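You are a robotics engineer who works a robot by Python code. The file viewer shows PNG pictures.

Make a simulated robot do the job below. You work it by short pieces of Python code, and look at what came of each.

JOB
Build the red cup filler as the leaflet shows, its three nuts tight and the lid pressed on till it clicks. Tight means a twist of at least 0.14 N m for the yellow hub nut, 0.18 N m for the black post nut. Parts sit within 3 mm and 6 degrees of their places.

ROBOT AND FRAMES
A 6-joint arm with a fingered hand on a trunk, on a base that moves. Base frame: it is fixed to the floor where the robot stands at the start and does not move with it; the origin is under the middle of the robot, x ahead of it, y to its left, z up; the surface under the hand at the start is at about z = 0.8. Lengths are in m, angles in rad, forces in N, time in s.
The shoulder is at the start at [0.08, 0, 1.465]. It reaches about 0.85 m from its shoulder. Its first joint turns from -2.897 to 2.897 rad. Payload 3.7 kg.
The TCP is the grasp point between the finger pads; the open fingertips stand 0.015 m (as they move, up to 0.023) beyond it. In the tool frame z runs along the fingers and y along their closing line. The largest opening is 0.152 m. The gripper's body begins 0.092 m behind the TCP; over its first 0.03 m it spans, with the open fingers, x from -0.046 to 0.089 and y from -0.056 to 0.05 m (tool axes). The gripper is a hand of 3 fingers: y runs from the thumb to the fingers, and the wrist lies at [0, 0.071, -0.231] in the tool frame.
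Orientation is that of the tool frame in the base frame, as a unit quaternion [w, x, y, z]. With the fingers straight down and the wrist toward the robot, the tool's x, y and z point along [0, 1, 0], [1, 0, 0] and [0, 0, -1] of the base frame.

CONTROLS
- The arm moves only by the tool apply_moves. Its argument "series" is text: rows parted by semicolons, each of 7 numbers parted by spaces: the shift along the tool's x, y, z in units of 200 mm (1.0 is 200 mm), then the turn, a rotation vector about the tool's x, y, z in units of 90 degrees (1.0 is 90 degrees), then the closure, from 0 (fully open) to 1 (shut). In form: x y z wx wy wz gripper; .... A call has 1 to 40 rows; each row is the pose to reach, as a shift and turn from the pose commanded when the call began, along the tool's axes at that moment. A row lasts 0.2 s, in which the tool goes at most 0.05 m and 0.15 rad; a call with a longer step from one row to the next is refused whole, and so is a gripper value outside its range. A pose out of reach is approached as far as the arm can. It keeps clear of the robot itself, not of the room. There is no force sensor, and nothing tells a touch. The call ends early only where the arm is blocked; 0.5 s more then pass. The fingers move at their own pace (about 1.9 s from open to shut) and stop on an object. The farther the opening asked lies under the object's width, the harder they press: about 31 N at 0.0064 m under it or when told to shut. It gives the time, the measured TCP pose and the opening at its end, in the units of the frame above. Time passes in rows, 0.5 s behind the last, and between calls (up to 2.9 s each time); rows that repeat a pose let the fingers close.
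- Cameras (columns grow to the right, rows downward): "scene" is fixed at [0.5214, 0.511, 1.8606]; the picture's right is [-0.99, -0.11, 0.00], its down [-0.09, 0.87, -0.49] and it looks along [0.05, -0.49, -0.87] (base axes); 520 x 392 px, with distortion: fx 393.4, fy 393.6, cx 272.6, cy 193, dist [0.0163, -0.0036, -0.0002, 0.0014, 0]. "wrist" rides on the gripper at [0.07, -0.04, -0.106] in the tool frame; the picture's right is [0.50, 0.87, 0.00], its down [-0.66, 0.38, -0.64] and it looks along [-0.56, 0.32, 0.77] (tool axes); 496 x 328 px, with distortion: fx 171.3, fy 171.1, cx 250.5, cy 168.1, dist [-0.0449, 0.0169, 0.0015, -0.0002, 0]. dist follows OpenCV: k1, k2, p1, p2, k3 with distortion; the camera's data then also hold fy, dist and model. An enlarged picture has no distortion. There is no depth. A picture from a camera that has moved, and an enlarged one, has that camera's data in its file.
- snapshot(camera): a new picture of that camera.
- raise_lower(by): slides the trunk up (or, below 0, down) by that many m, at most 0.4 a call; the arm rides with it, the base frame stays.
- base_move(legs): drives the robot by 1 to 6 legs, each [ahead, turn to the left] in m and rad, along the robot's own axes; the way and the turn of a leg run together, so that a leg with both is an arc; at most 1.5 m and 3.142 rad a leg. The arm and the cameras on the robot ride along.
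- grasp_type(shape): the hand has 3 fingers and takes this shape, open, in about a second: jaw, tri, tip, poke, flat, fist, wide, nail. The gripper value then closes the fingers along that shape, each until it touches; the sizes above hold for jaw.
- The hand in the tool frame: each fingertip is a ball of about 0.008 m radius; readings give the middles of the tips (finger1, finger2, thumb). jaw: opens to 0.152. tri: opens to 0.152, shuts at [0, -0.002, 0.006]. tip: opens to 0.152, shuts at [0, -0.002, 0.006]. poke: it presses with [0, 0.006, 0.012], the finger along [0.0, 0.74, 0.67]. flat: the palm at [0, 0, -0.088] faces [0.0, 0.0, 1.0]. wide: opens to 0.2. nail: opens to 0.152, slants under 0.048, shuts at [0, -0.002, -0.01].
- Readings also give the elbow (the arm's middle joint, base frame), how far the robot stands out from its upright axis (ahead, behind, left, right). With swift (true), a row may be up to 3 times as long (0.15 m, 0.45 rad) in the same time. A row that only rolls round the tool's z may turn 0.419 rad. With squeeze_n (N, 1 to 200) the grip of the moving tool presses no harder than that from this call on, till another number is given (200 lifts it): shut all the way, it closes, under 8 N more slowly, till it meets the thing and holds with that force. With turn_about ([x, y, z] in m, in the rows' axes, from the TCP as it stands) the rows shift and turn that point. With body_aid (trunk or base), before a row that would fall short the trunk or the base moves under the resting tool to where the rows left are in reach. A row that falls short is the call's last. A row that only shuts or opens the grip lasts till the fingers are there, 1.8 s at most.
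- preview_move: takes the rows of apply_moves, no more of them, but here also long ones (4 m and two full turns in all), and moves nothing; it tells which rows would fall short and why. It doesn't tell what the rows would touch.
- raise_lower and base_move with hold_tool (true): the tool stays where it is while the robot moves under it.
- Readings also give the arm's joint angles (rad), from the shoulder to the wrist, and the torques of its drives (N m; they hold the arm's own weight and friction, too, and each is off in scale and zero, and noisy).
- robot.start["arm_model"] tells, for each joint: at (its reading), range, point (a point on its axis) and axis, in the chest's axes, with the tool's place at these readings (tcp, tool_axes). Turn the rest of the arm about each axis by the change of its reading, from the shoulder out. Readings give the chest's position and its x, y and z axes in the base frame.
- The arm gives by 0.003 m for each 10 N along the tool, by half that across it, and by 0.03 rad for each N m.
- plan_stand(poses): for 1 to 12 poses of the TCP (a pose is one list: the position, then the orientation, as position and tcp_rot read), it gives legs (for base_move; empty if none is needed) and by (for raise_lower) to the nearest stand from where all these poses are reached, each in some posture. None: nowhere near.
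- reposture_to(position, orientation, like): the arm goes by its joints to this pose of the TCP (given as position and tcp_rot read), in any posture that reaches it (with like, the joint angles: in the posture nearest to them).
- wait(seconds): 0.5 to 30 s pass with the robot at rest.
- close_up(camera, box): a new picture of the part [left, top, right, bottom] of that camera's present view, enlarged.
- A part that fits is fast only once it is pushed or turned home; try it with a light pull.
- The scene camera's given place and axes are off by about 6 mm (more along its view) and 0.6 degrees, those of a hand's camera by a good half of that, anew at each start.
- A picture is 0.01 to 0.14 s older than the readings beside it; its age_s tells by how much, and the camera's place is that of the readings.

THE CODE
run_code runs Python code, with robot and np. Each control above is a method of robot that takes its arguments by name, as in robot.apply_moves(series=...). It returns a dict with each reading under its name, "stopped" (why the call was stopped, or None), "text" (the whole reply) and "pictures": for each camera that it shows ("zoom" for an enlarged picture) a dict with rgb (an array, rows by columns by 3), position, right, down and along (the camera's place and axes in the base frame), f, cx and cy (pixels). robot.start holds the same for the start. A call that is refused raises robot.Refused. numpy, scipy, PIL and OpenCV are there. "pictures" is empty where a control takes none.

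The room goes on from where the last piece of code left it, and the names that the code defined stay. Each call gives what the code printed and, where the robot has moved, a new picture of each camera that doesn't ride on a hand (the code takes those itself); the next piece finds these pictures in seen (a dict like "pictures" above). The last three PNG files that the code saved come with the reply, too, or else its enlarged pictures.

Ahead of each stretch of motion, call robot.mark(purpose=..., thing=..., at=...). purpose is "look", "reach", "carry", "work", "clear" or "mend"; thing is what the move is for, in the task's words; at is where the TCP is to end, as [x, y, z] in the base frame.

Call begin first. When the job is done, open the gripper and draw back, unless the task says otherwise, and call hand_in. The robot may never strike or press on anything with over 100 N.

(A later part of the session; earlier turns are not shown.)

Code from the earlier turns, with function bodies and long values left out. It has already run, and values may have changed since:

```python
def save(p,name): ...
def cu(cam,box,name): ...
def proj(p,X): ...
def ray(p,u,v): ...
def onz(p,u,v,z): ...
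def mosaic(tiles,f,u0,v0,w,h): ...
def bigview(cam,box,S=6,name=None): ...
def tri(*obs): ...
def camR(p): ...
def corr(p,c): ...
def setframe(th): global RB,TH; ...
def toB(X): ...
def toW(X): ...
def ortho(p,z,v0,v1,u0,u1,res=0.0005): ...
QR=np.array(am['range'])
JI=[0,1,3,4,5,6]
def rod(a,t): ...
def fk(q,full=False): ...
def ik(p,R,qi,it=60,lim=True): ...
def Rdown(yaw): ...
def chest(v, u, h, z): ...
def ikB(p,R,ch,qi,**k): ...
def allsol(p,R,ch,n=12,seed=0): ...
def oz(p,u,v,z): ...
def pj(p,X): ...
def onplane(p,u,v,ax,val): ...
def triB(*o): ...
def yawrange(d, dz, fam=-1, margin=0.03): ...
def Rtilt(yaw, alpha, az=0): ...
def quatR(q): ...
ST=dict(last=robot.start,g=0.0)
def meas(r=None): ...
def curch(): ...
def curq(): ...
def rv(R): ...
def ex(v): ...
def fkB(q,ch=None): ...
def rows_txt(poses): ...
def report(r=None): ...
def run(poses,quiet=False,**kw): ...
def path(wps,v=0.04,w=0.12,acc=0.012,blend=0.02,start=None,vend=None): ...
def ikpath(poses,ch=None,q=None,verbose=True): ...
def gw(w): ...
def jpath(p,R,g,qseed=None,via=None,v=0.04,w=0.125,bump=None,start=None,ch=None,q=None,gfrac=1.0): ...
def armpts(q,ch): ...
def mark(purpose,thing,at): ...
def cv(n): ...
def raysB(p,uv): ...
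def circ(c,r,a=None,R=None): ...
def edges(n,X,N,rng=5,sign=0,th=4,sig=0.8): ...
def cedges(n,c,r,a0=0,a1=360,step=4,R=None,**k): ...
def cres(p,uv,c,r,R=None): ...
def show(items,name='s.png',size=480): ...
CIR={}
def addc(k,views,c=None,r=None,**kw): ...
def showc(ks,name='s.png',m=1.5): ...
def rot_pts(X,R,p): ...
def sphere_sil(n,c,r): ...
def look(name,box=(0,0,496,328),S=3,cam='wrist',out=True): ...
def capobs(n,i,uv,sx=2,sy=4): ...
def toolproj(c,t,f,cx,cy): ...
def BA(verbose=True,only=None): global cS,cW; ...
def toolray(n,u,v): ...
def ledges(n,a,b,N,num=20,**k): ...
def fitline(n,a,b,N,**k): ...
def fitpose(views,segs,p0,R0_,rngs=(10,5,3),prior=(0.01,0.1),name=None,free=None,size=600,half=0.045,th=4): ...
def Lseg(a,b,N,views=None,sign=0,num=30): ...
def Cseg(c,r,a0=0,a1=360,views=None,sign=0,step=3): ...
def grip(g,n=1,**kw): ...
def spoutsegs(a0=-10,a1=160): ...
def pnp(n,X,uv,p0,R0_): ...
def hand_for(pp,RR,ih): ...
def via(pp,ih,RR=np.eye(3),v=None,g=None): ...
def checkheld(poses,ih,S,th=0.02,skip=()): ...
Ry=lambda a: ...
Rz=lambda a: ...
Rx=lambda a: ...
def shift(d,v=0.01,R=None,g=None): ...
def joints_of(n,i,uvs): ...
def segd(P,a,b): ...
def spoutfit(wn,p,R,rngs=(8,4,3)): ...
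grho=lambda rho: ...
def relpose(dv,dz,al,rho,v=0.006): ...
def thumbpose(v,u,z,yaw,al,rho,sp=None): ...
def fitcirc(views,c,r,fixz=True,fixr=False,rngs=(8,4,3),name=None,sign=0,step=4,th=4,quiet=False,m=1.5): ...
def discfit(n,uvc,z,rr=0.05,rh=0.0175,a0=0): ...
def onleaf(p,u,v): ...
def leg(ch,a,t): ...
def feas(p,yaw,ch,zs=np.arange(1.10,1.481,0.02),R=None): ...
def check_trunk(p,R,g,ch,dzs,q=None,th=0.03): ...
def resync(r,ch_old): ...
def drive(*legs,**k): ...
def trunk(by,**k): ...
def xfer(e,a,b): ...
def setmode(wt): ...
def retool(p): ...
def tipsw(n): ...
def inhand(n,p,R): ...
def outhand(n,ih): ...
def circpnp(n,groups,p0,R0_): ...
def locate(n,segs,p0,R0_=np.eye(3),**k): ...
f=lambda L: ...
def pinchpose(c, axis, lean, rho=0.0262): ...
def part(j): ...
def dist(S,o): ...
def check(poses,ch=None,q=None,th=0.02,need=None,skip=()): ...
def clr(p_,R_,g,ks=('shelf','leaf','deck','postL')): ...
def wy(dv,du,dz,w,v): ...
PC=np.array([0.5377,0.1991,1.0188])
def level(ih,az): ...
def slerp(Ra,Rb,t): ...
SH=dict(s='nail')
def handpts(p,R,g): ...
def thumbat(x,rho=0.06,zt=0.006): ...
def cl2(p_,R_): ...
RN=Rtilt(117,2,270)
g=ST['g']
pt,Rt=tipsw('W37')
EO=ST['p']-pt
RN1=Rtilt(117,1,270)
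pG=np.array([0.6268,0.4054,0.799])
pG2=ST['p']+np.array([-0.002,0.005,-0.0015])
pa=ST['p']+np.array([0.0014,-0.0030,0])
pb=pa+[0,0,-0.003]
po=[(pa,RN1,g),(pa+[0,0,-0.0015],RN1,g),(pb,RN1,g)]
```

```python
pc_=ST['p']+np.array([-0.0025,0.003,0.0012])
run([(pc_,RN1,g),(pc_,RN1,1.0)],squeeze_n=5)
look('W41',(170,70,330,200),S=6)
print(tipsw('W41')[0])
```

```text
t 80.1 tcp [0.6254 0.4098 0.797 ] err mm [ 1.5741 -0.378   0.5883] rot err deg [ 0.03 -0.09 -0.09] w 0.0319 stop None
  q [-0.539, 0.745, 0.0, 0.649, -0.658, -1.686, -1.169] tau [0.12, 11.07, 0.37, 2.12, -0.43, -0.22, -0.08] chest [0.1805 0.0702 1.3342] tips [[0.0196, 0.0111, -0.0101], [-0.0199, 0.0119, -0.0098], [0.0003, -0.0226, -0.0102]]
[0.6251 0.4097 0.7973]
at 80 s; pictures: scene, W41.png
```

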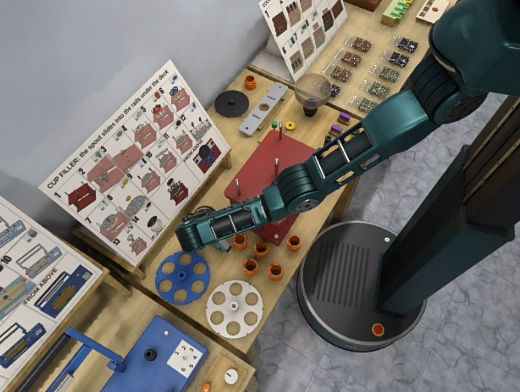

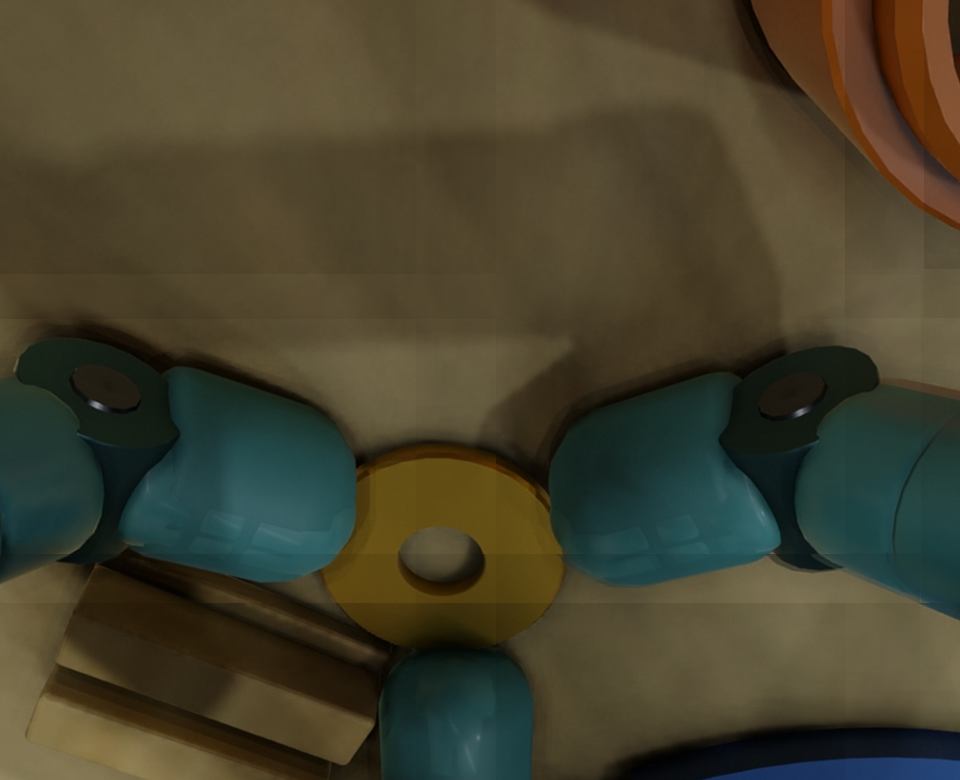

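```python
look('W42',(190,110,300,200),S=6)
r=robot.snapshot(camera='wrist'); print(r['text'][:900])
```

```text
taken
at 80 s; pictures: W42.png
```

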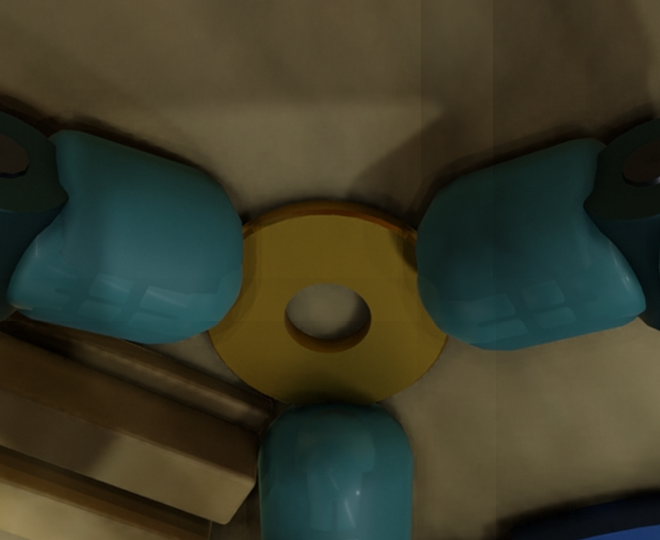

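```python
p0_=ST['p'].copy()
mark('mend','brass washer',p0_+[0,0,0.016])
run([(p0_+[0,0,0.004],RN1,1.0),(p0_+[0,0.0005,0.010],RN1,1.0),(p0_+[0,0.002,0.016],RN1,1.0)])
look('W43',(190,110,300,200),S=6)
print(tipsw('W43')[0])
```

```text
t 81.4 tcp [0.6229 0.4115 0.8126] err mm [-0.9702 -0.6907  0.1883] rot err deg [-0.13 -0.04 -0.21] w 0.0263 stop None
  q [-0.543, 0.723, 0.0, 0.75, -0.665, -1.751, -1.218] tau [0.5, 12.08, -0.15, 2.61, -0.51, -0.14, -0.06] chest [0.1809 0.0703 1.3344] tips [[0.0172, 0.0101, -0.0098], [-0.0195, 0.0105, -0.0096], [0.0001, -0.0216, -0.01]]
[0.6233 0.4116 0.8123]
at 81 s; pictures: scene, W43.png
```

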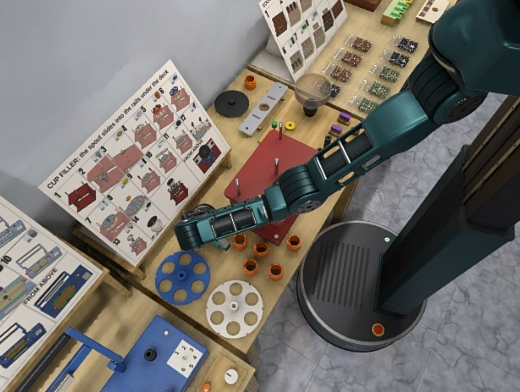

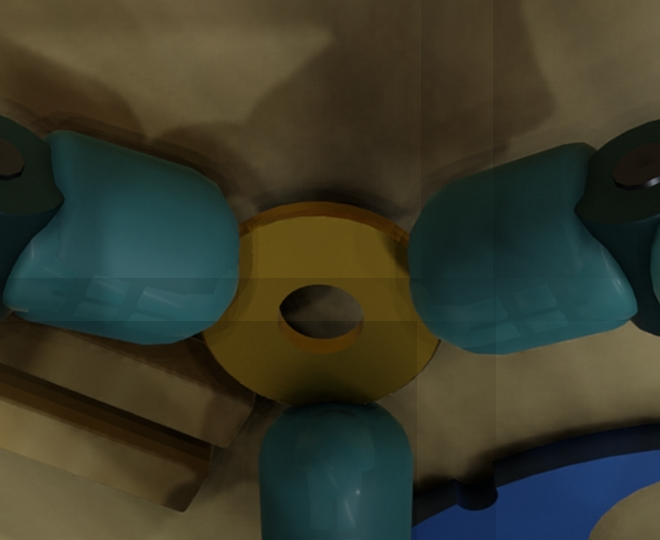

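```python
ch0=curch(); print(ch0)
for yaw in (140,150,160,170,180):
    print(yaw,[feas(np.array([PC[0],PC[1],z]),yaw,ch0) for z in (0.948,1.04)])
c43=cv('W43')
pt,Rt=tipsw('W43')
try:
    res=fitpose(['W43'],[Cseg(np.zeros(3),0.0157,step=3),Cseg(np.zeros(3),0.0055,step=6)],np.array([*oz(c43,322,319,0.819)[:2],0.819]),np.eye(3),rngs=(8,5,3),name='fp.png',half=0.025)
    print(res)
    print(inhand('W43',res[0],res[1]))
except Exception as e:
    import traceback; traceback.print_exc()
```

```text
(array([0.1809, 0.0703, 1.3344]), array([[ 0.9519, -0.3063,  0.    ],
       [ 0.3063,  0.9519,  0.0001],
       [-0.0001, -0.0001,  1.    ]]))
140 [[(1.36, 0.02), (1.38, 0.09), (1.4, 0.15), (1.42, 0.21), (1.44, 0.27), (1.46, 0.33), (1.48, 0.39)], [(1.46, 0.05), (1.48, 0.11)]]
150 [[(1.34, 0.04), (1.36, 0.11), (1.38, 0.17), (1.4, 0.24), (1.42, 0.31), (1.44, 0.37), (1.46, 0.44), (1.48, 0.5)], [(1.44, 0.07), (1.46, 0.13), (1.48, 0.2)]]
160 [[(1.32, 0.03), (1.34, 0.11), (1.36, 0.18), (1.38, 0.26), (1.4, 0.33), (1.42, 0.38), (1.44, 0.44), (1.46, 0.5), (1.48, 0.57)], [(1.42, 0.06), (1.44, 0.14), (1.46, 0.21), (1.48, 0.29)]]
170 [[(1.32, 0.08), (1.34, 0.15), (1.36, 0.2), (1.38, 0.25), (1.4, 0.3), (1.42, 0.36), (1.44, 0.42), (1.46, 0.48), (1.48, 0.53)], [(1.4, 0.03), (1.42, 0.12), (1.44, 0.17), (1.46, 0.22), (1.48, 0.27)]]
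180 [[(1.3, 0.03), (1.32, 0.09), (1.34, 0.13), (1.36, 0.18), (1.38, 0.21), (1.4, 0.23), (1.42, 0.26), (1.44, 0.28), (1.46, 0.31), (1.48, 0.33)], [(1.4, 0.07), (1.42, 0.11), (1.44, 0.15), (1.46, 0.19), (1.48, 0.22)]]
fit [0.6258 0.4116 0.8171] rot deg [-0.79  1.36 -0.08] med res 0.44 n 91
(array([0.6258, 0.4116, 0.8171]), array([[ 0.9997,  0.0013,  0.0238],
       [-0.0016,  0.9999,  0.0138],
       [-0.0238, -0.0139,  0.9996]]))
(array([-0.0022, -0.0012, -0.0049]), array([[-0.8914, -0.4529, -0.0192],
       [-0.4526,  0.8915, -0.0167],
       [ 0.0247, -0.0062, -0.9997]]))
at 81 s; pictures: fp.png
```

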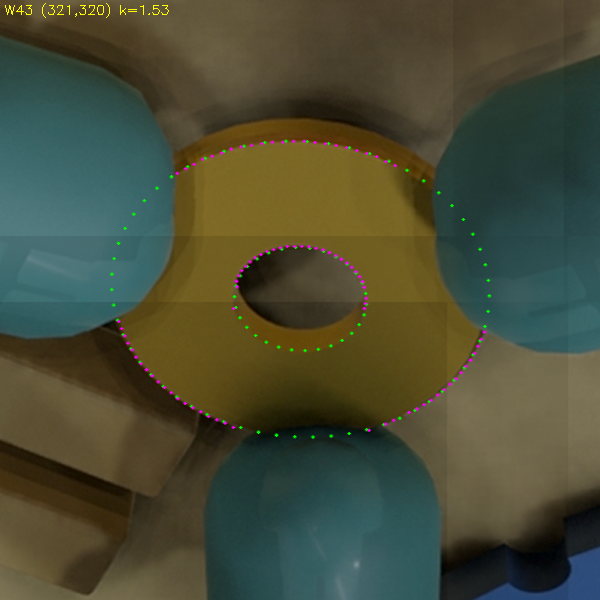

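```python
ihW=inhand('W43',res[0],res[1])
SH['s']='nail'; gW=grho(0.021)
p0_=ST['p'].copy()
w1=[(np.array([0.620,0.421,0.835]),RN,1.0,0.008),(np.array([0.618,0.425,0.87]),RN,1.0,0.015),(np.array([0.612,0.422,0.915]),Rtilt(125,1,270),1.0,0.02)]
po1=path(w1,v=0.02,acc=0.005,blend=0.01)
check([(a,b,gW) for a,b,_ in po1],th=0.012)
dz=1.475-curch()[0][2]
chn=(curch()[0]+[0,0,dz],curch()[1])
st=(po1[-1][0]+[0,0,dz],po1[-1][1],1.0)
q1=ikB(po1[-1][0],po1[-1][1],curch(),curq()); print(q1)
R170=Rdown(170)
pH=np.array([PC[0],PC[1],1.028])-R170@ihW[0]*[1,1,0]
print(pH)
po2=path([(np.array([0.56,0.25,1.05]),Rdown(163),1.0,0.03),(pH+[0,0,0.012],R170,1.0,0.015),(pH,R170,1.0,0.008)],v=0.03,w=0.1,acc=0.006,start=st)
print(len(po1),len(po2))
qq=q1[0] if isinstance(q1,tuple) else q1
check([(a,b,gW) for a,b,_ in po2],ch=chn,q=qq,th=0.02)
```

```text
rows 11 ik err 0.00189 limit margin 0.0 max step 0.11 end q [-0.58  0.68  0.    1.23 -0.77 -2.01 -1.6 ]
  near: {'deck': (2.6, 0, 'cam')}
(array([-0.5796,  0.6793,  0.    ,  1.2295, -0.7653, -2.0071, -1.5986]), np.float64(0.0018891743872507824))
[0.5362 0.1972 1.028 ]
11 16
rows 16 ik err 0.00162 limit margin 0.0 max step 0.14 end q [-0.19 -0.08  0.    2.29 -0.41 -1.62 -2.61]
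  near: {'postC': (19.8, 15, 'fing')}
at 81 s; pictures: none, as the robot has not moved
```

```python
w1=[(p0_+[-0.002,0.007,0.004],RN,1.0,0.007),(np.array([0.617,0.425,0.845]),RN,1.0,0.012),(np.array([0.610,0.425,0.885]),Rtilt(128,1,270),1.0,0.02)]
po1=path(w1,v=0.02,acc=0.005,blend=0.005)
check([(a,b,gW) for a,b,_ in po1],th=0.012)
st=(po1[-1][0]+[0,0,dz],po1[-1][1],1.0)
qq=ikB(po1[-1][0],po1[-1][1],curch(),curq())[0]
po2=path([(np.array([0.56,0.37,1.04]),Rdown(150),1.0,0.03),(np.array([0.535,0.26,1.045]),Rdown(165),1.0,0.03),(pH+[0,0,0.012],R170,1.0,0.015),(pH,R170,1.0,0.008)],v=0.03,w=0.1,acc=0.006,start=st)
print(len(po1),len(po2))
check([(a,b,gW) for a,b,_ in po2],ch=chn,q=qq,th=0.02)
```

```text
rows 9 ik err 1e-05 limit margin 0.088 max step 0.12 end q [-0.59  0.65  0.    1.16 -0.74 -1.92 -1.56]
  near: {'deck': (5.1, 0, 'cam')}
9 17
rows 17 ik err 1e-05 limit margin 0.084 max step 0.13 end q [-0.19 -0.08  0.    2.29 -0.41 -1.62 -2.61]
  near: {'postL': (17.2, 7, 'fing'), 'postC': (19.8, 16, 'fing')}
at 81 s; pictures: none, as the robot has not moved
```

```python
mark('carry','brass washer',pH)
run(po1,quiet=True)
trunk(dz)
po2=path([(np.array([0.56,0.37,1.04]),Rdown(150),1.0,0.03),(np.array([0.535,0.26,1.045]),Rdown(165),1.0,0.03),(pH+[0,0,0.012],R170,1.0,0.015),(pH,R170,1.0,0.008)],v=0.03,w=0.1,acc=0.006)
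run(po2)
look('W44',(170,70,330,200),S=6)
print(tipsw('W44')[0])
```

```text
t 85.6 tcp [0.6099 0.4257 1.0245] err mm [-0.1163  0.7126  0.    ] rot err deg [-0.28 -0.11  0.17] w 0.0262 stop None
  q [-0.59, 0.654, 0.0, 1.159, -0.742, -1.916, -1.564] tau [0.08, 12.23, 0.32, 2.73, -0.64, -0.16, -0.16] chest [0.1804 0.0704 1.4739] tips [[0.0172, 0.0101, -0.0098], [-0.0195, 0.0105, -0.0096], [0.0001, -0.0216, -0.01]]
t 89.4 tcp [0.5362 0.1981 1.0296] err mm [0.0372 0.9259 1.6   ] rot err deg [-0.5   0.1  -0.13] w 0.0262 stop None
  q [-0.192, -0.075, 0.0, 2.286, -0.422, -1.63, -2.618] tau [-0.88, 3.31, -0.09, 3.01, -0.48, 0.58, -0.08] chest [0.1804 0.0704 1.4738] tips [[0.0172, 0.0101, -0.0098], [-0.0195, 0.0105, -0.0096], [0.0001, -0.0216, -0.01]]
[0.5368 0.1968 1.029 ]
at 89 s; pictures: scene, W44.png
```

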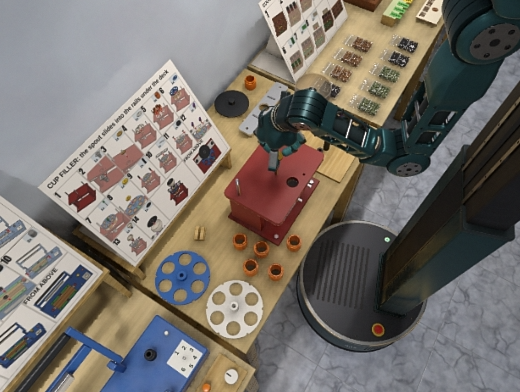

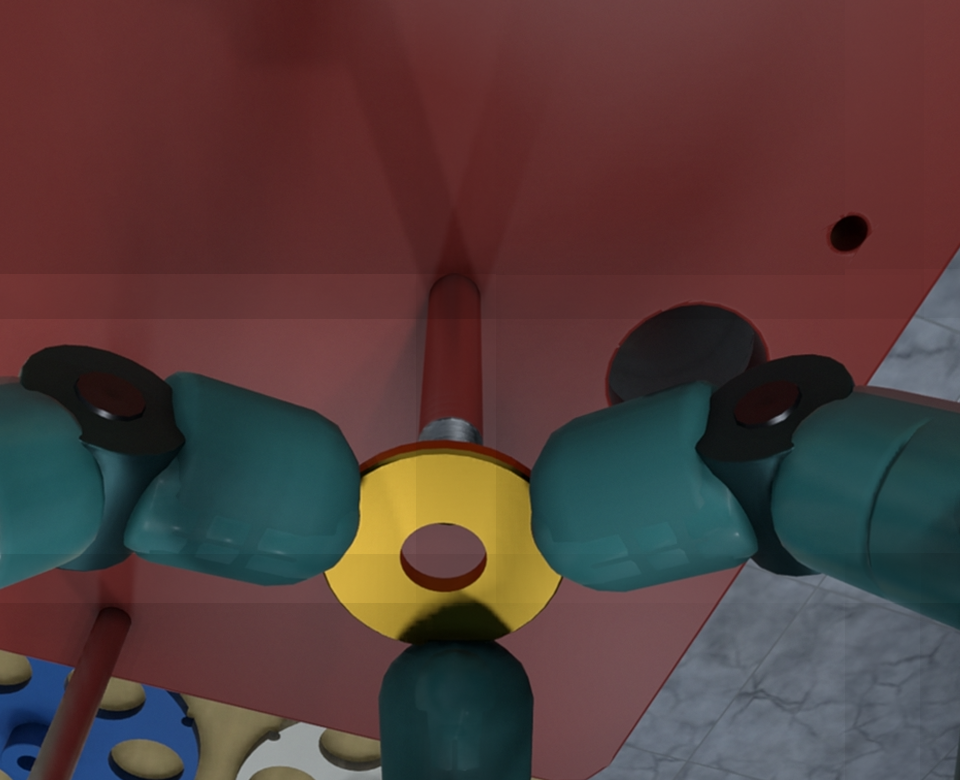

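```python
c44=cv('W44'); print({k:(v if k!='rgb' else v.shape) for k,v in c44.items()})
print(CIR.keys())
for k in CIR:
    print(k,CIR[k] if not isinstance(CIR[k],dict) else {a:b for a,b in CIR[k].items() if a in('c','r')})
```

```text
{'position': array([ 0.5615, -0.1259,  1.1376]), 'right': array([-0.997 ,  0.0767,  0.0097]), 'down': array([0.0654, 0.7691, 0.6358]), 'along': array([ 0.0413,  0.6345, -0.7718]), 'f': 1027.8000000000002, 'cx': 483.0, 'cy': 588.5999999999999, 'rgb': (780, 960, 3), 'tool': (array([0.5362, 0.1981, 1.0296]), array([[-0.1743, -0.9847, -0.0013],
       [-0.9847,  0.1743, -0.0069],
       [ 0.007 ,  0.    , -1.    ]])), 'cmd': (array([0.5362, 0.1972, 1.028 ]), array([[-0.1736, -0.9848,  0.    ],
       [-0.9848,  0.1736,  0.    ],
       [-0.    ,  0.    , -1.    ]])), 'cam': 'wrist', 'tips': array([[ 0.0172,  0.0101, -0.0098],
       [-0.0195,  0.0105, -0.0096],
       [ 0.0001, -0.0216, -0.01  ]]), 'given': array([ 0.5635, -0.1279,  1.1348])}
dict_keys(['spouthole', 'bridgehole', 'ynuthole', 'sphole', 'bnL', 'bnR', 'bh1', 'bh2', 'spholeL', 'deckhole', 'pinhole', 'cup1', 'cup2', 'cup3', 'cup4', 'whub', 'bhub', 'wh90', 'bh90', 'cup5', 'bhb', 'washer', 'washerhole'])
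spouthole {'c': array([0.5718, 0.0049, 0.866 ]), 'r': np.float64(0.01804354541604223)}
bridgehole {'c': array([ 0.7468, -0.0731,  0.8218]), 'r': np.float64(0.01827841576686892)}
ynuthole {'c': array([ 0.6325, -0.0511,  0.8239]), 'r': np.float64(0.005233315348159214)}
sphole {'c': array([ 0.4921, -0.0399,  0.8675]), 'r': np.float64(0.00441831028836664)}
bnL {'c': array([ 0.4206, -0.0981,  0.8233]), 'r': np.float64(0.004223841834338844)}
bnR {'c': array([ 0.4417, -0.144 ,  0.8238]), 'r': np.float64(0.0042966107090232734)}
bh1 {'c': array([0.7473, 0.0318, 0.8219]), 'r': np.float64(0.004469854651124828)}
bh2 {'c': array([ 0.7459, -0.1773,  0.8222]), 'r': np.float64(0.004458168983323044)}
spholeL {'c': array([0.4921, 0.0146, 0.8668]), 'r': np.float64(0.004568046075382411)}
deckhole {'c': array([0.4877, 0.1991, 0.9494]), 'r': np.float64(0.01614154255180647)}
pinhole {'c': array([0.4736, 0.1619, 0.9493]), 'r': np.float64(0.003365722194161374)}
cup1 {'c': array([0.4176, 0.2996, 0.8402]), 'r': np.float64(0.014876116196713198)}
cup2 {'c': array([0.4184, 0.3974, 0.8401]), 'r': np.float64(0.014851395233505808)}
cup3 {'c': array([0.4852, 0.3632, 0.8396]), 'r': np.float64(0.014899443766386616)}
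cup4 {'c': array([0.4829, 0.4216, 0.8399]), 'r': np.float64(0.014869811154020756)}
whub {'c': array([0.4631, 0.5315, 0.8339]), 'r': np.float64(0.005494269327599997)}
bhub {'c': array([0.6305, 0.5352, 0.8194]), 'r': np.float64(0.0054372715441296186)}
wh90 {'c': array([0.4881, 0.4882, 0.8057]), 'r': np.float64(0.017992776591468963)}
bh90 {'c': array([0.6054, 0.492 , 0.805 ]), 'r': np.float64(0.017909459189285572)}
cup5 {'c': array([0.5485, 0.3737, 0.8396]), 'r': np.float64(0.01493474484416748)}
bhb {'c': array([0.6553, 0.4914, 0.8057]), 'r': np.float64(0.017948755567234083)}
washer {'c': array([0.67  , 0.4086, 0.8162]), 'r': np.float64(0.015719271006681877)}
washerhole {'c': array([0.67  , 0.4087, 0.8164]), 'r': np.float64(0.005512790869447471)}
at 89 s; pictures: none, as the robot has not moved
```

```python
def camB(n): return toB(cv(n)['position'])
def Sil(n,c,r,z0,z1,org=np.zeros(3),sides=(1,-1),num=20,sign=0):
    """silhouette lines of vertical cylinder; c,z in part frame; org=world position of part frame"""
    d=(camB(n)-org)[:2]-np.array(c[:2]);L=np.linalg.norm(d);a=np.arctan2(d[1],d[0]);b=np.arccos(r/L);out=[]
    for s in sides:
        N=np.array([np.cos(a+s*b),np.sin(a+s*b),0]);q=np.r_[c[:2],0]+r*N
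        out.append(Lseg(q+[0,0,z0],q+[0,0,z1],N,views=[n],sign=sign,num=num))
    return out
def azto(n,c):
    d=camB(n)[:2]-np.array(c[:2]);return np.degrees(np.arctan2(d[1],d[0]))
O=np.array([PC[0],PC[1],0.95]); print(O)
n='W44'; az=azto(n,O); print(az)
dh=np.array([0.4877,0.1991,0.95])-O; ph=np.array([0.4733,0.1621,0.95])-O
segs=Sil(n,[0,0],0.005,0.003,0.05,O)+[Cseg([0,0,0],0.005,az-70,az+70,step=10),Cseg(dh,0.016,az-100,az+80),Cseg(ph,0.00335,step=10)]+Sil(n,[0.5871-O[0],0.3039-O[1]],0.004,0.003,0.05,O)
rs=fitpose([n],segs,O,np.eye(3),rngs=(10,5,3),prior=(0.003,0.003),name='fs.png',half=0.09,size=900)
pw0=outhand(n,ihW); print(pw0[0])
rw=fitpose([n],[Cseg(np.zeros(3),0.0157,step=3),Cseg(np.zeros(3),0.0055,step=6)],pw0[0],np.eye(3),rngs=(6,4,3),name='fp.png',half=0.025)
print(inhand(n,*rw))
```

```text
[0.5377 0.1991 0.95  ]
-72.26370362318733
fit [0.5373 0.1999 0.95  ] rot deg [ 0.5   0.01 -0.2 ] med res 0.43 n 155
[0.5384 0.1988 1.0338]
fit [0.5379 0.1994 1.0325] rot deg [ 0.16  0.19 -0.03] med res 0.5 n 128
(array([-0.0027, -0.0006, -0.0036]), array([[-0.1738, -0.9847,  0.0092],
       [-0.9848,  0.1738, -0.0037],
       [ 0.002 , -0.0097, -1.    ]]))
at 89 s; pictures: fs.png, fp.png
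```

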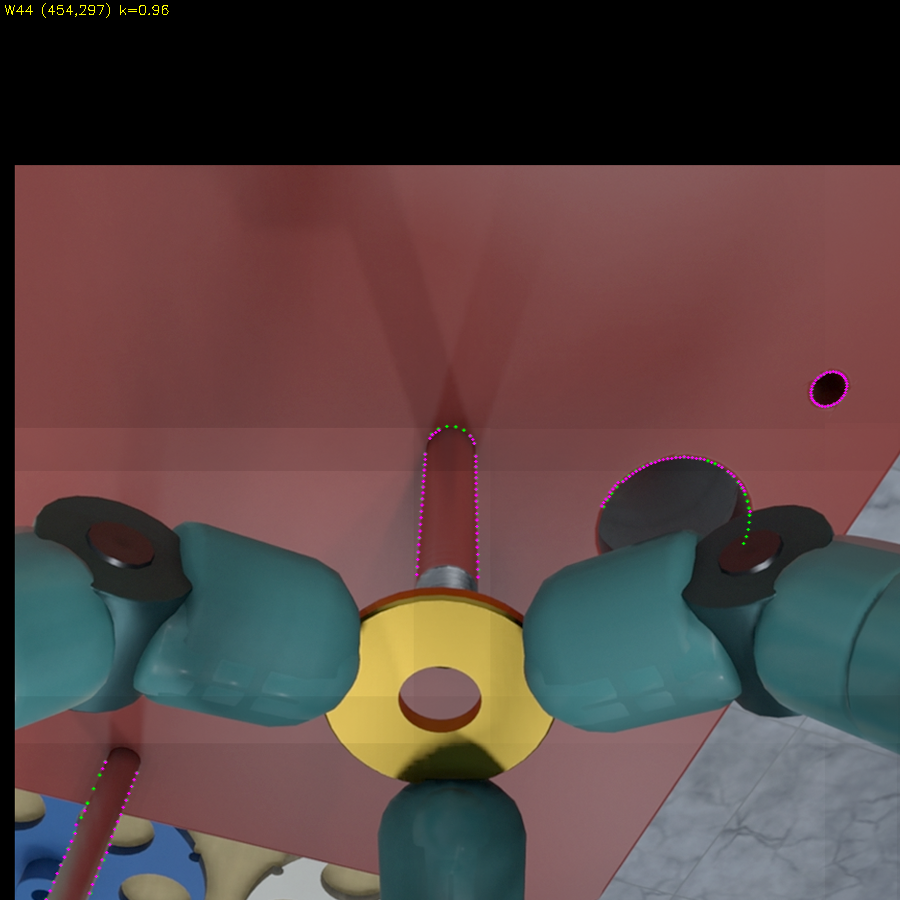

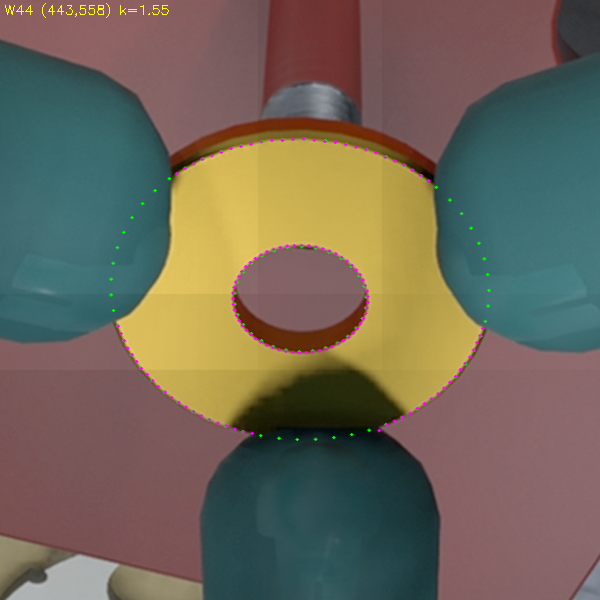

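```python
run(path([shift([-0.0006,0.0003,-0.0085],0.005)],v=0.005))
look('W45',(190,100,300,200),S=6)
n='W45'
rw=fitpose([n],[Cseg(np.zeros(3),0.0157,step=3),Cseg(np.zeros(3),0.0055,step=6)],outhand(n,inhand('W44',*rw))[0],np.eye(3),rngs=(6,4,3))
show([(n,rw[0],0.012,[circ([PC[0],PC[1],1.0188],0.005,np.radians(np.arange(0,360,15)))])],'s.png',size=700)
print(tipsw(n)[0])
```

```text
t 90.2 tcp [0.5362 0.198  1.0214] err mm [0.6793 0.5352 1.9   ] rot err deg [ 0.03  0.41 -0.13] w 0.0262 stop None
  q [-0.188, -0.089, 0.0, 2.265, -0.414, -1.6, -2.602] tau [-0.23, 3.67, 0.06, 2.92, -0.39, 0.6, 0.02] chest [0.1803 0.0701 1.4738] tips [[0.0172, 0.0101, -0.0098], [-0.0195, 0.0105, -0.0096], [0.0001, -0.0216, -0.01]]
fit [0.537  0.1997 1.0241] rot deg [0.54 0.39 0.05] med res 0.44 n 128
[0.5359 0.1971 1.0205]
at 90 s; pictures: scene, W45.png, s.png
```

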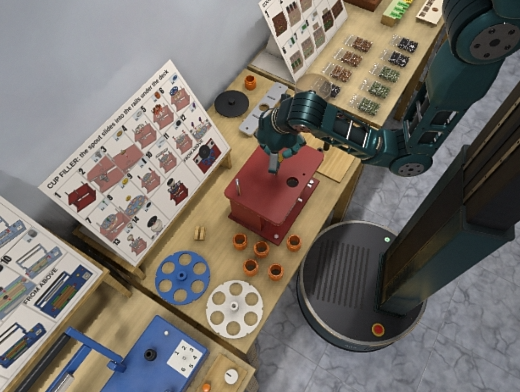

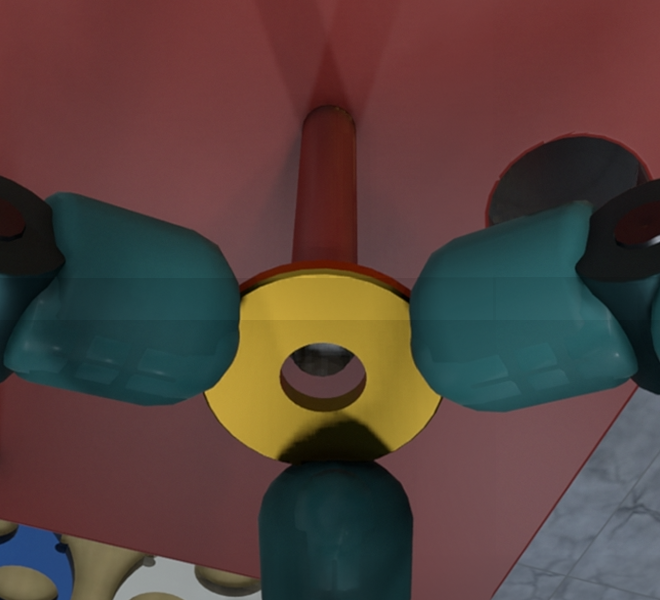

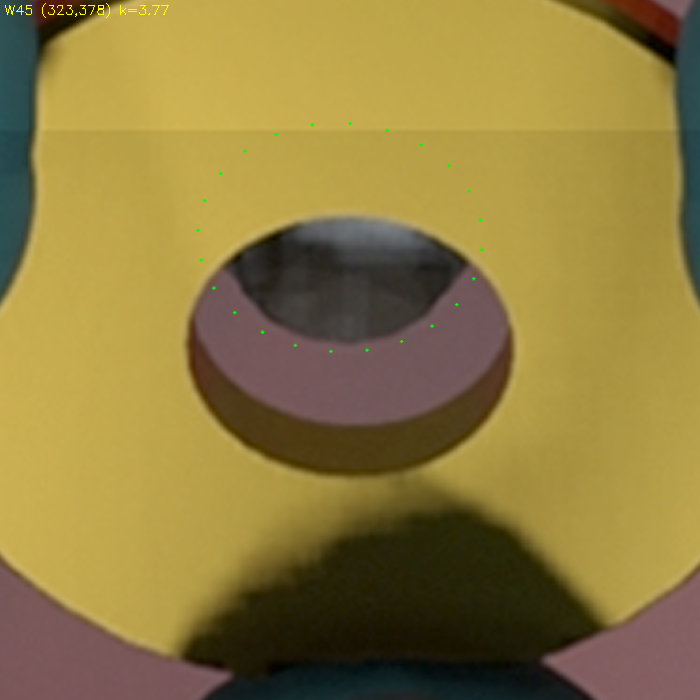

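```python
run(path([shift([0,-0.0002,-0.012],0.003)],v=0.003))
look('W46',(190,100,300,200),S=6)
print(tipsw('W46')[0])
```

```text
t 91.5 tcp [0.5353 0.1981 1.0094] err mm [-0.2568  0.8528  1.9   ] rot err deg [-0.04  0.32 -0.13] w 0.0264 stop None
  q [-0.187, -0.105, 0.0, 2.232, -0.412, -1.555, -2.585] tau [-0.04, 2.85, 0.21, 2.88, -0.64, 0.4, -0.22] chest [0.1814 0.0713 1.4743] tips [[0.0172, 0.0101, -0.0098], [-0.0195, 0.0105, -0.0096], [0.0001, -0.0216, -0.01]]
[0.536  0.1976 1.0087]
at 91 s; pictures: scene, W46.png
```

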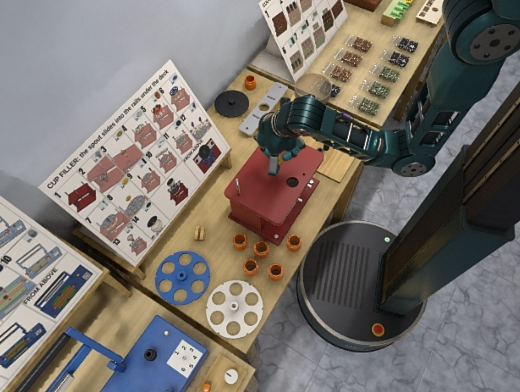

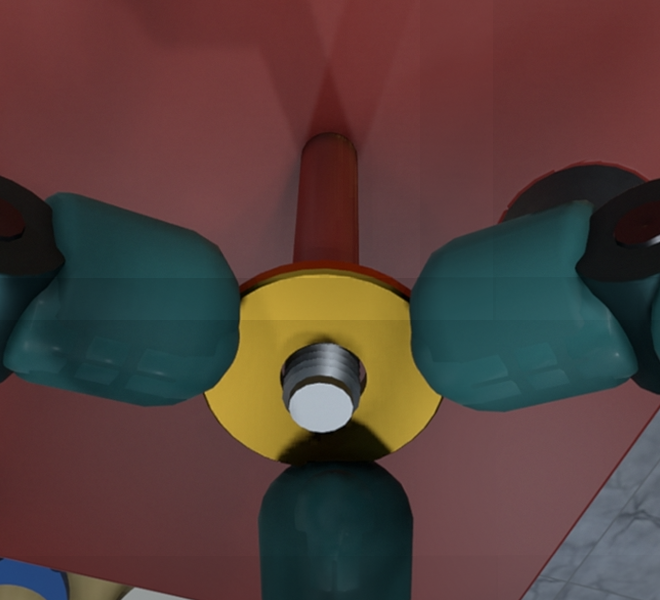

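```python
pD=ST['p']+[0,0,-0.0595]
po=path([(pD+[0,0,0.008],None,None,0.015),(pD,None,None,0.006)],v=0.015,acc=0.005,blend=0)
check([(a,b,gW) for a,b,_ in po],th=0.015)
mark('carry','brass washer',pD)
run(po,quiet=True)
mark('clear','brass washer',pD)
grip(gw(0.040))
look('W47',(170,70,330,200),S=6)
print(tipsw('W47')[0])
```

```text
rows 7 ik err 0.0 limit margin 0.342 max step 0.05 end q [-0.19 -0.17  0.    2.05 -0.43 -1.32 -2.48]
  near: {'deck': (-1.7, 6, 'fing'), 'postC': (13.0, 0, 'fing')}
t 94.7 tcp [0.5366 0.1988 0.9503] err mm [1.0624 1.5738 2.3   ] rot err deg [-0.04  0.32 -0.13] w 0.0386 stop None
  q [-0.19, -0.161, 0.0, 2.049, -0.426, -1.337, -2.484] tau [0.47, 3.07, 0.06, 3.27, -0.44, 0.44, -0.1] chest [0.1808 0.0709 1.4746] tips [[0.0247, 0.014, -0.0096], [-0.0242, 0.0135, -0.0102], [0.0003, -0.0293, -0.0104]]
[0.5365 0.1984 0.9496]
at 95 s; pictures: scene, W47.png
```

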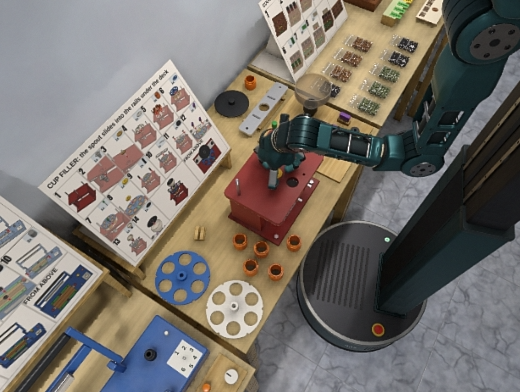

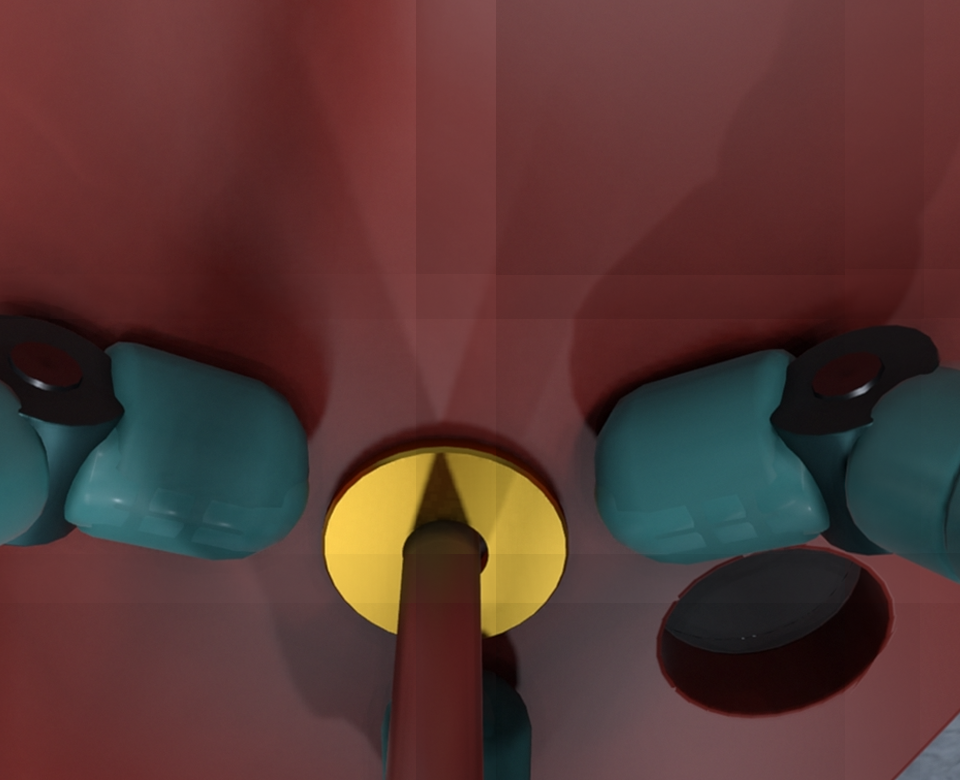

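```python
ch0=curch()
WH=np.array([0.4629,0.5314,0.834])
def fz(p,yaw,ch=None,R=None):
    o_=feas(np.array(p),yaw,ch or curch(),zs=np.arange(1.20,1.481,0.02),R=R)
    return (o_[0][0],o_[-1][0],max(m for z,m in o_)) if o_ else None
for yaw in (150,160,170,180,190):
    print(yaw,'pick',fz([*WH[:2],0.828],yaw),'hover',fz([*WH[:2],0.95],yaw),'over',fz([PC[0],PC[1],1.058],yaw),'place',fz([PC[0],PC[1],0.98],yaw))
for k in ['cup1','cup2','cup3','cup4','cup5']:
    c_=CIR[k]['c'];print(k,[(yaw,fz([*c_[:2],0.835],yaw)) for yaw in (150,170,190,210)])
```

```text
150 pick (1.26, 1.4, 0.52) hover (1.38, 1.48, 0.33) over (1.46, 1.48, 0.14) place (1.38, 1.48, 0.4)
160 pick (1.22, 1.42, 0.56) hover (1.34, 1.48, 0.4) over (1.44, 1.48, 0.22) place (1.36, 1.48, 0.46)
170 pick (1.2, 1.44, 0.66) hover (1.3, 1.48, 0.48) over (1.42, 1.48, 0.22) place (1.34, 1.48, 0.44)
180 pick (1.2, 1.44, 0.78) hover (1.28, 1.48, 0.57) over (1.42, 1.48, 0.19) place (1.34, 1.48, 0.29)
190 pick (1.2, 1.46, 0.87) hover (1.24, 1.48, 0.66) over (1.48, 1.48, 0.03) place (1.4, 1.48, 0.08)
cup1 [(150, (1.34, 1.48, 0.46)), (170, (1.26, 1.48, 0.69)), (190, (1.22, 1.48, 0.92)), (210, (1.24, 1.48, 0.58))]
cup2 [(150, (1.34, 1.48, 0.44)), (170, (1.28, 1.48, 0.64)), (190, (1.22, 1.48, 0.86)), (210, (1.2, 1.48, 0.77))]
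cup3 [(150, (1.3, 1.48, 0.57)), (170, (1.24, 1.48, 0.78)), (190, (1.2, 1.48, 0.93)), (210, (1.2, 1.48, 0.46))]
cup4 [(150, (1.3, 1.48, 0.6)), (170, (1.22, 1.48, 0.78)), (190, (1.2, 1.48, 0.99)), (210, (1.2, 1.48, 0.61))]
cup5 [(150, (1.26, 1.48, 0.71)), (170, (1.2, 1.48, 0.91)), (190, (1.2, 1.48, 0.81)), (210, (1.2, 1.48, 0.29))]
at 95 s; pictures: none, as the robot has not moved
```

```python
R175=Rdown(175)
g=ST['g']
po=path([(ST['p']+[0,0,0.085],None,g,0.03),(np.array([0.49,0.33,1.045]),Rdown(173),g,0.045),(np.array([*WH[:2],0.935]),R175,g,0.045)],v=0.045,blend=0.015)
check(po,th=0.02,need=-0.003)
chn=(curch()[0]*[1,1,0]+[0,0,1.435],curch()[1])
for p_ in ([*WH[:2],0.826],[PC[0],PC[1],1.058]):
    q_,e_=ikB(np.array(p_),R175,chn,curq());print(q_,e_,min((q_-QR[:,0])[JI].min(),(QR[:,1]-q_)[JI].min()))
mark('reach','white disc',[*WH[:2],0.826])
run(po,quiet=True)
r=robot.grasp_type(shape='jaw'); ST['last']=r; ST['g']=0; SH['s']='jaw'
trunk(1.435-curch()[0][2])
look('W48',S=3)
```

```text
rows 14 ik err 2e-05 limit margin 0.188 max step 0.21 end q [-0.96  0.52  0.    1.07 -0.69 -1.45 -1.74]
  near: {'deck': (8.1, 0, 'fing'), 'postC': (13.0, 1, 'fing')}
[-0.9619  0.6259  0.      0.5964 -0.7504 -1.1727 -1.4955] 2.837131520458412e-07 0.5614441519871223
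[-0.1692  0.0614  0.      2.4567 -0.3715 -1.8814 -2.8054] 1.751683483578449e-05 0.108916690454401
t 100.1 tcp [0.4631 0.5313 0.8977] err mm [ 0.2321 -0.0671  1.3   ] rot err deg [-0.09  0.07 -0.16] w 0.1517 stop None
  q [-0.962, 0.522, 0.0, 1.07, -0.684, -1.457, -1.747] tau [0.14, 11.0, 0.31, 2.55, -0.6, 0.17, -0.09] chest [0.1803 0.0713 1.436 ] tips [[0.0728, 0.0418, 0.0054], [-0.0728, 0.0427, 0.0055], [-0.0001, -0.0834, 0.0063]]
at 100 s; pictures: scene, W48.png
```

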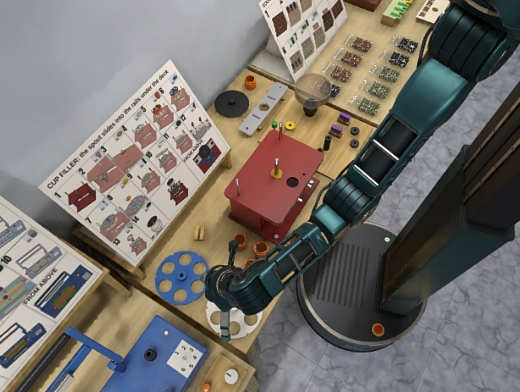

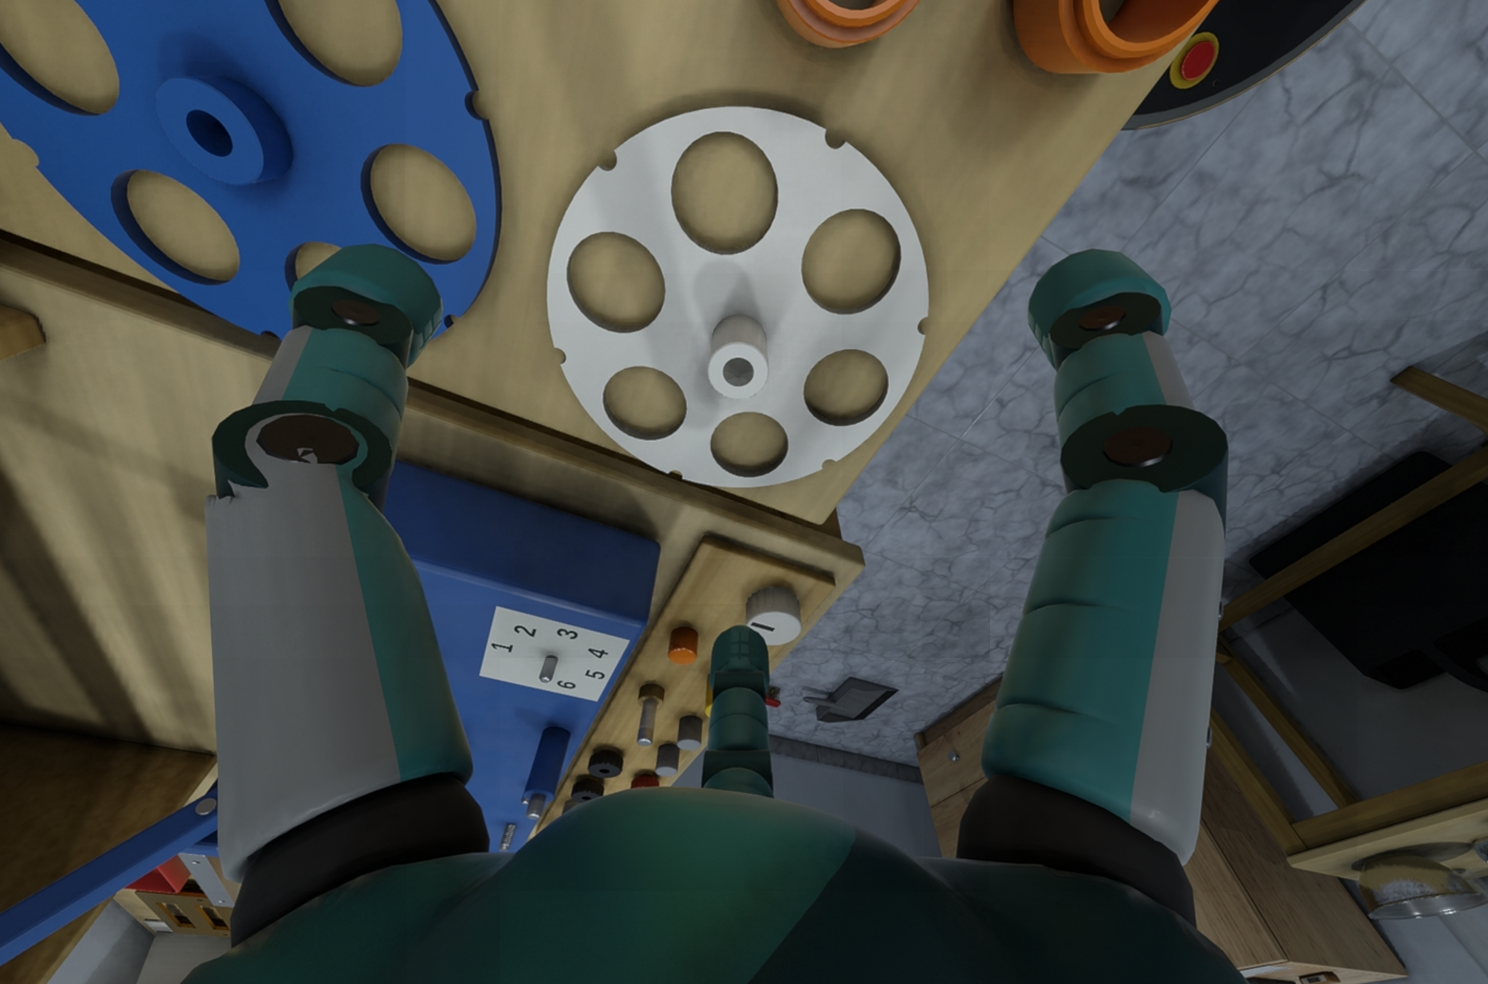

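```python
def holesegs(rh=0.018,ks=range(6),z=0): return [Cseg([0.05*np.cos(np.radians(60*k)),0.05*np.sin(np.radians(60*k)),z],rh,step=5) for k in ks]
n='W48'
rd=fitpose([n],holesegs(),np.array([*WH[:2],0.8055]),np.eye(3),rngs=(6,3,2),prior=(0.003,0.03),name='fp.png',half=0.09,size=800)
hh=fitcirc([n],[*rd[0][:2],0.834],0.0055,rngs=(4,2)); ho=fitcirc([(n,30,200)],[*rd[0][:2],0.834],0.0107,rngs=(4,2))
print(fitcirc([n],[*rd[0][:2],rd[0][2]],0.074,rngs=(4,2)))
print(tipsw(n)[0],ST['p'])
```

```text
fit [0.4631 0.5325 0.8056] rot deg [-0.09 -0.02 -0.09] med res 0.14 n 432
circ [0.4631 0.5325 0.834 ] dia 10.97 res 0.06 n 90
circ [0.4634 0.5324 0.834 ] dia 21.22 res 0.11 n 40
circ [0.4631 0.5325 0.8056] dia 148.14 res 0.11 n 80
(array([0.4631, 0.5325, 0.8056]), np.float64(0.07407026673880172))
[0.4628 0.5311 0.8968] [0.4629 0.5314 0.8964]
at 100 s; pictures: fp.png
```

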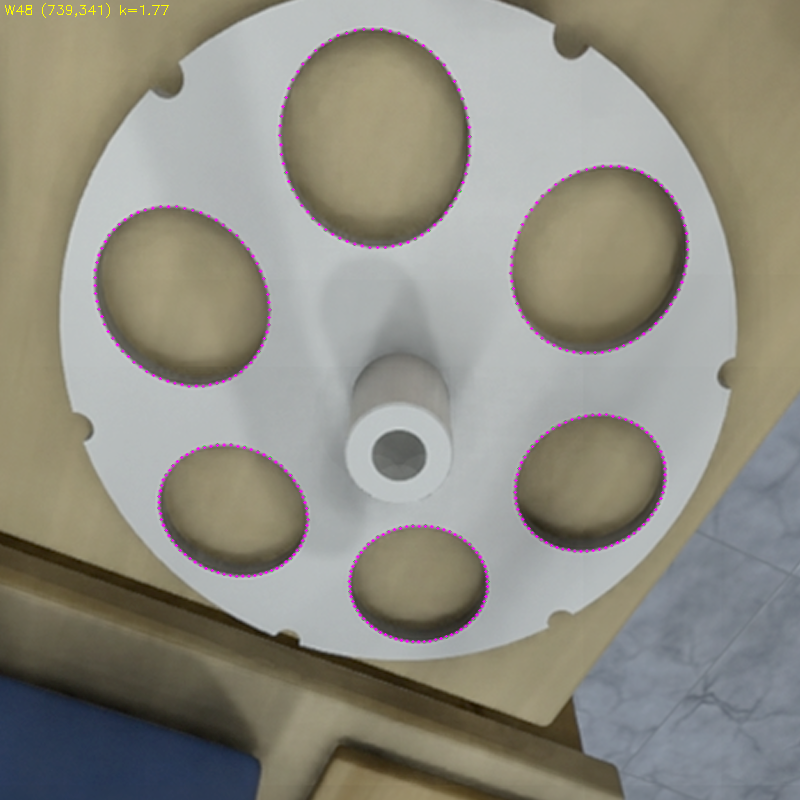

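```python
pW=np.array([0.4631,0.5326,0.8285])
gp=grho(0.028)
po=path([(pW+[0,0,0.02],R175,gp,0.009),(pW,R175,gp,0.009)],v=0.02,acc=0.008,blend=0)
print(len(po),[round(x[2],2) for x in po]); check(po,th=0.012)
mark('reach','white disc',pW)
run(po+[(pW,R175,1.0)],squeeze_n=12)
look('W49',S=3)
```

```text
9 [0.09, 0.21, 0.34, 0.46, 0.58, 0.71, 0.74, 0.74, 0.74]
rows 9 ik err 0.0 limit margin 0.564 max step 0.07 end q [-0.96  0.63  0.    0.6  -0.75 -1.18 -1.5 ]
  near: {'white': (6.8, 8, 'fing'), 'whub': (7.6, 7, 'fing')}
t 103.9 tcp [0.4639 0.5317 0.8285] err mm [ 0.8488 -0.8889  0.    ] rot err deg [-0.19  0.13 -0.26] w 0.02 stop None
  q [-0.962, 0.627, 0.0, 0.606, -0.745, -1.183, -1.504] tau [0.15, 11.71, -0.07, 2.6, -0.59, 0.07, -0.13] chest [0.1805 0.0717 1.436 ] tips [[0.0147, 0.0081, 0.0048], [-0.0139, 0.008, 0.0051], [0.0003, -0.0159, 0.0047]]
at 104 s; pictures: scene, W49.png
```

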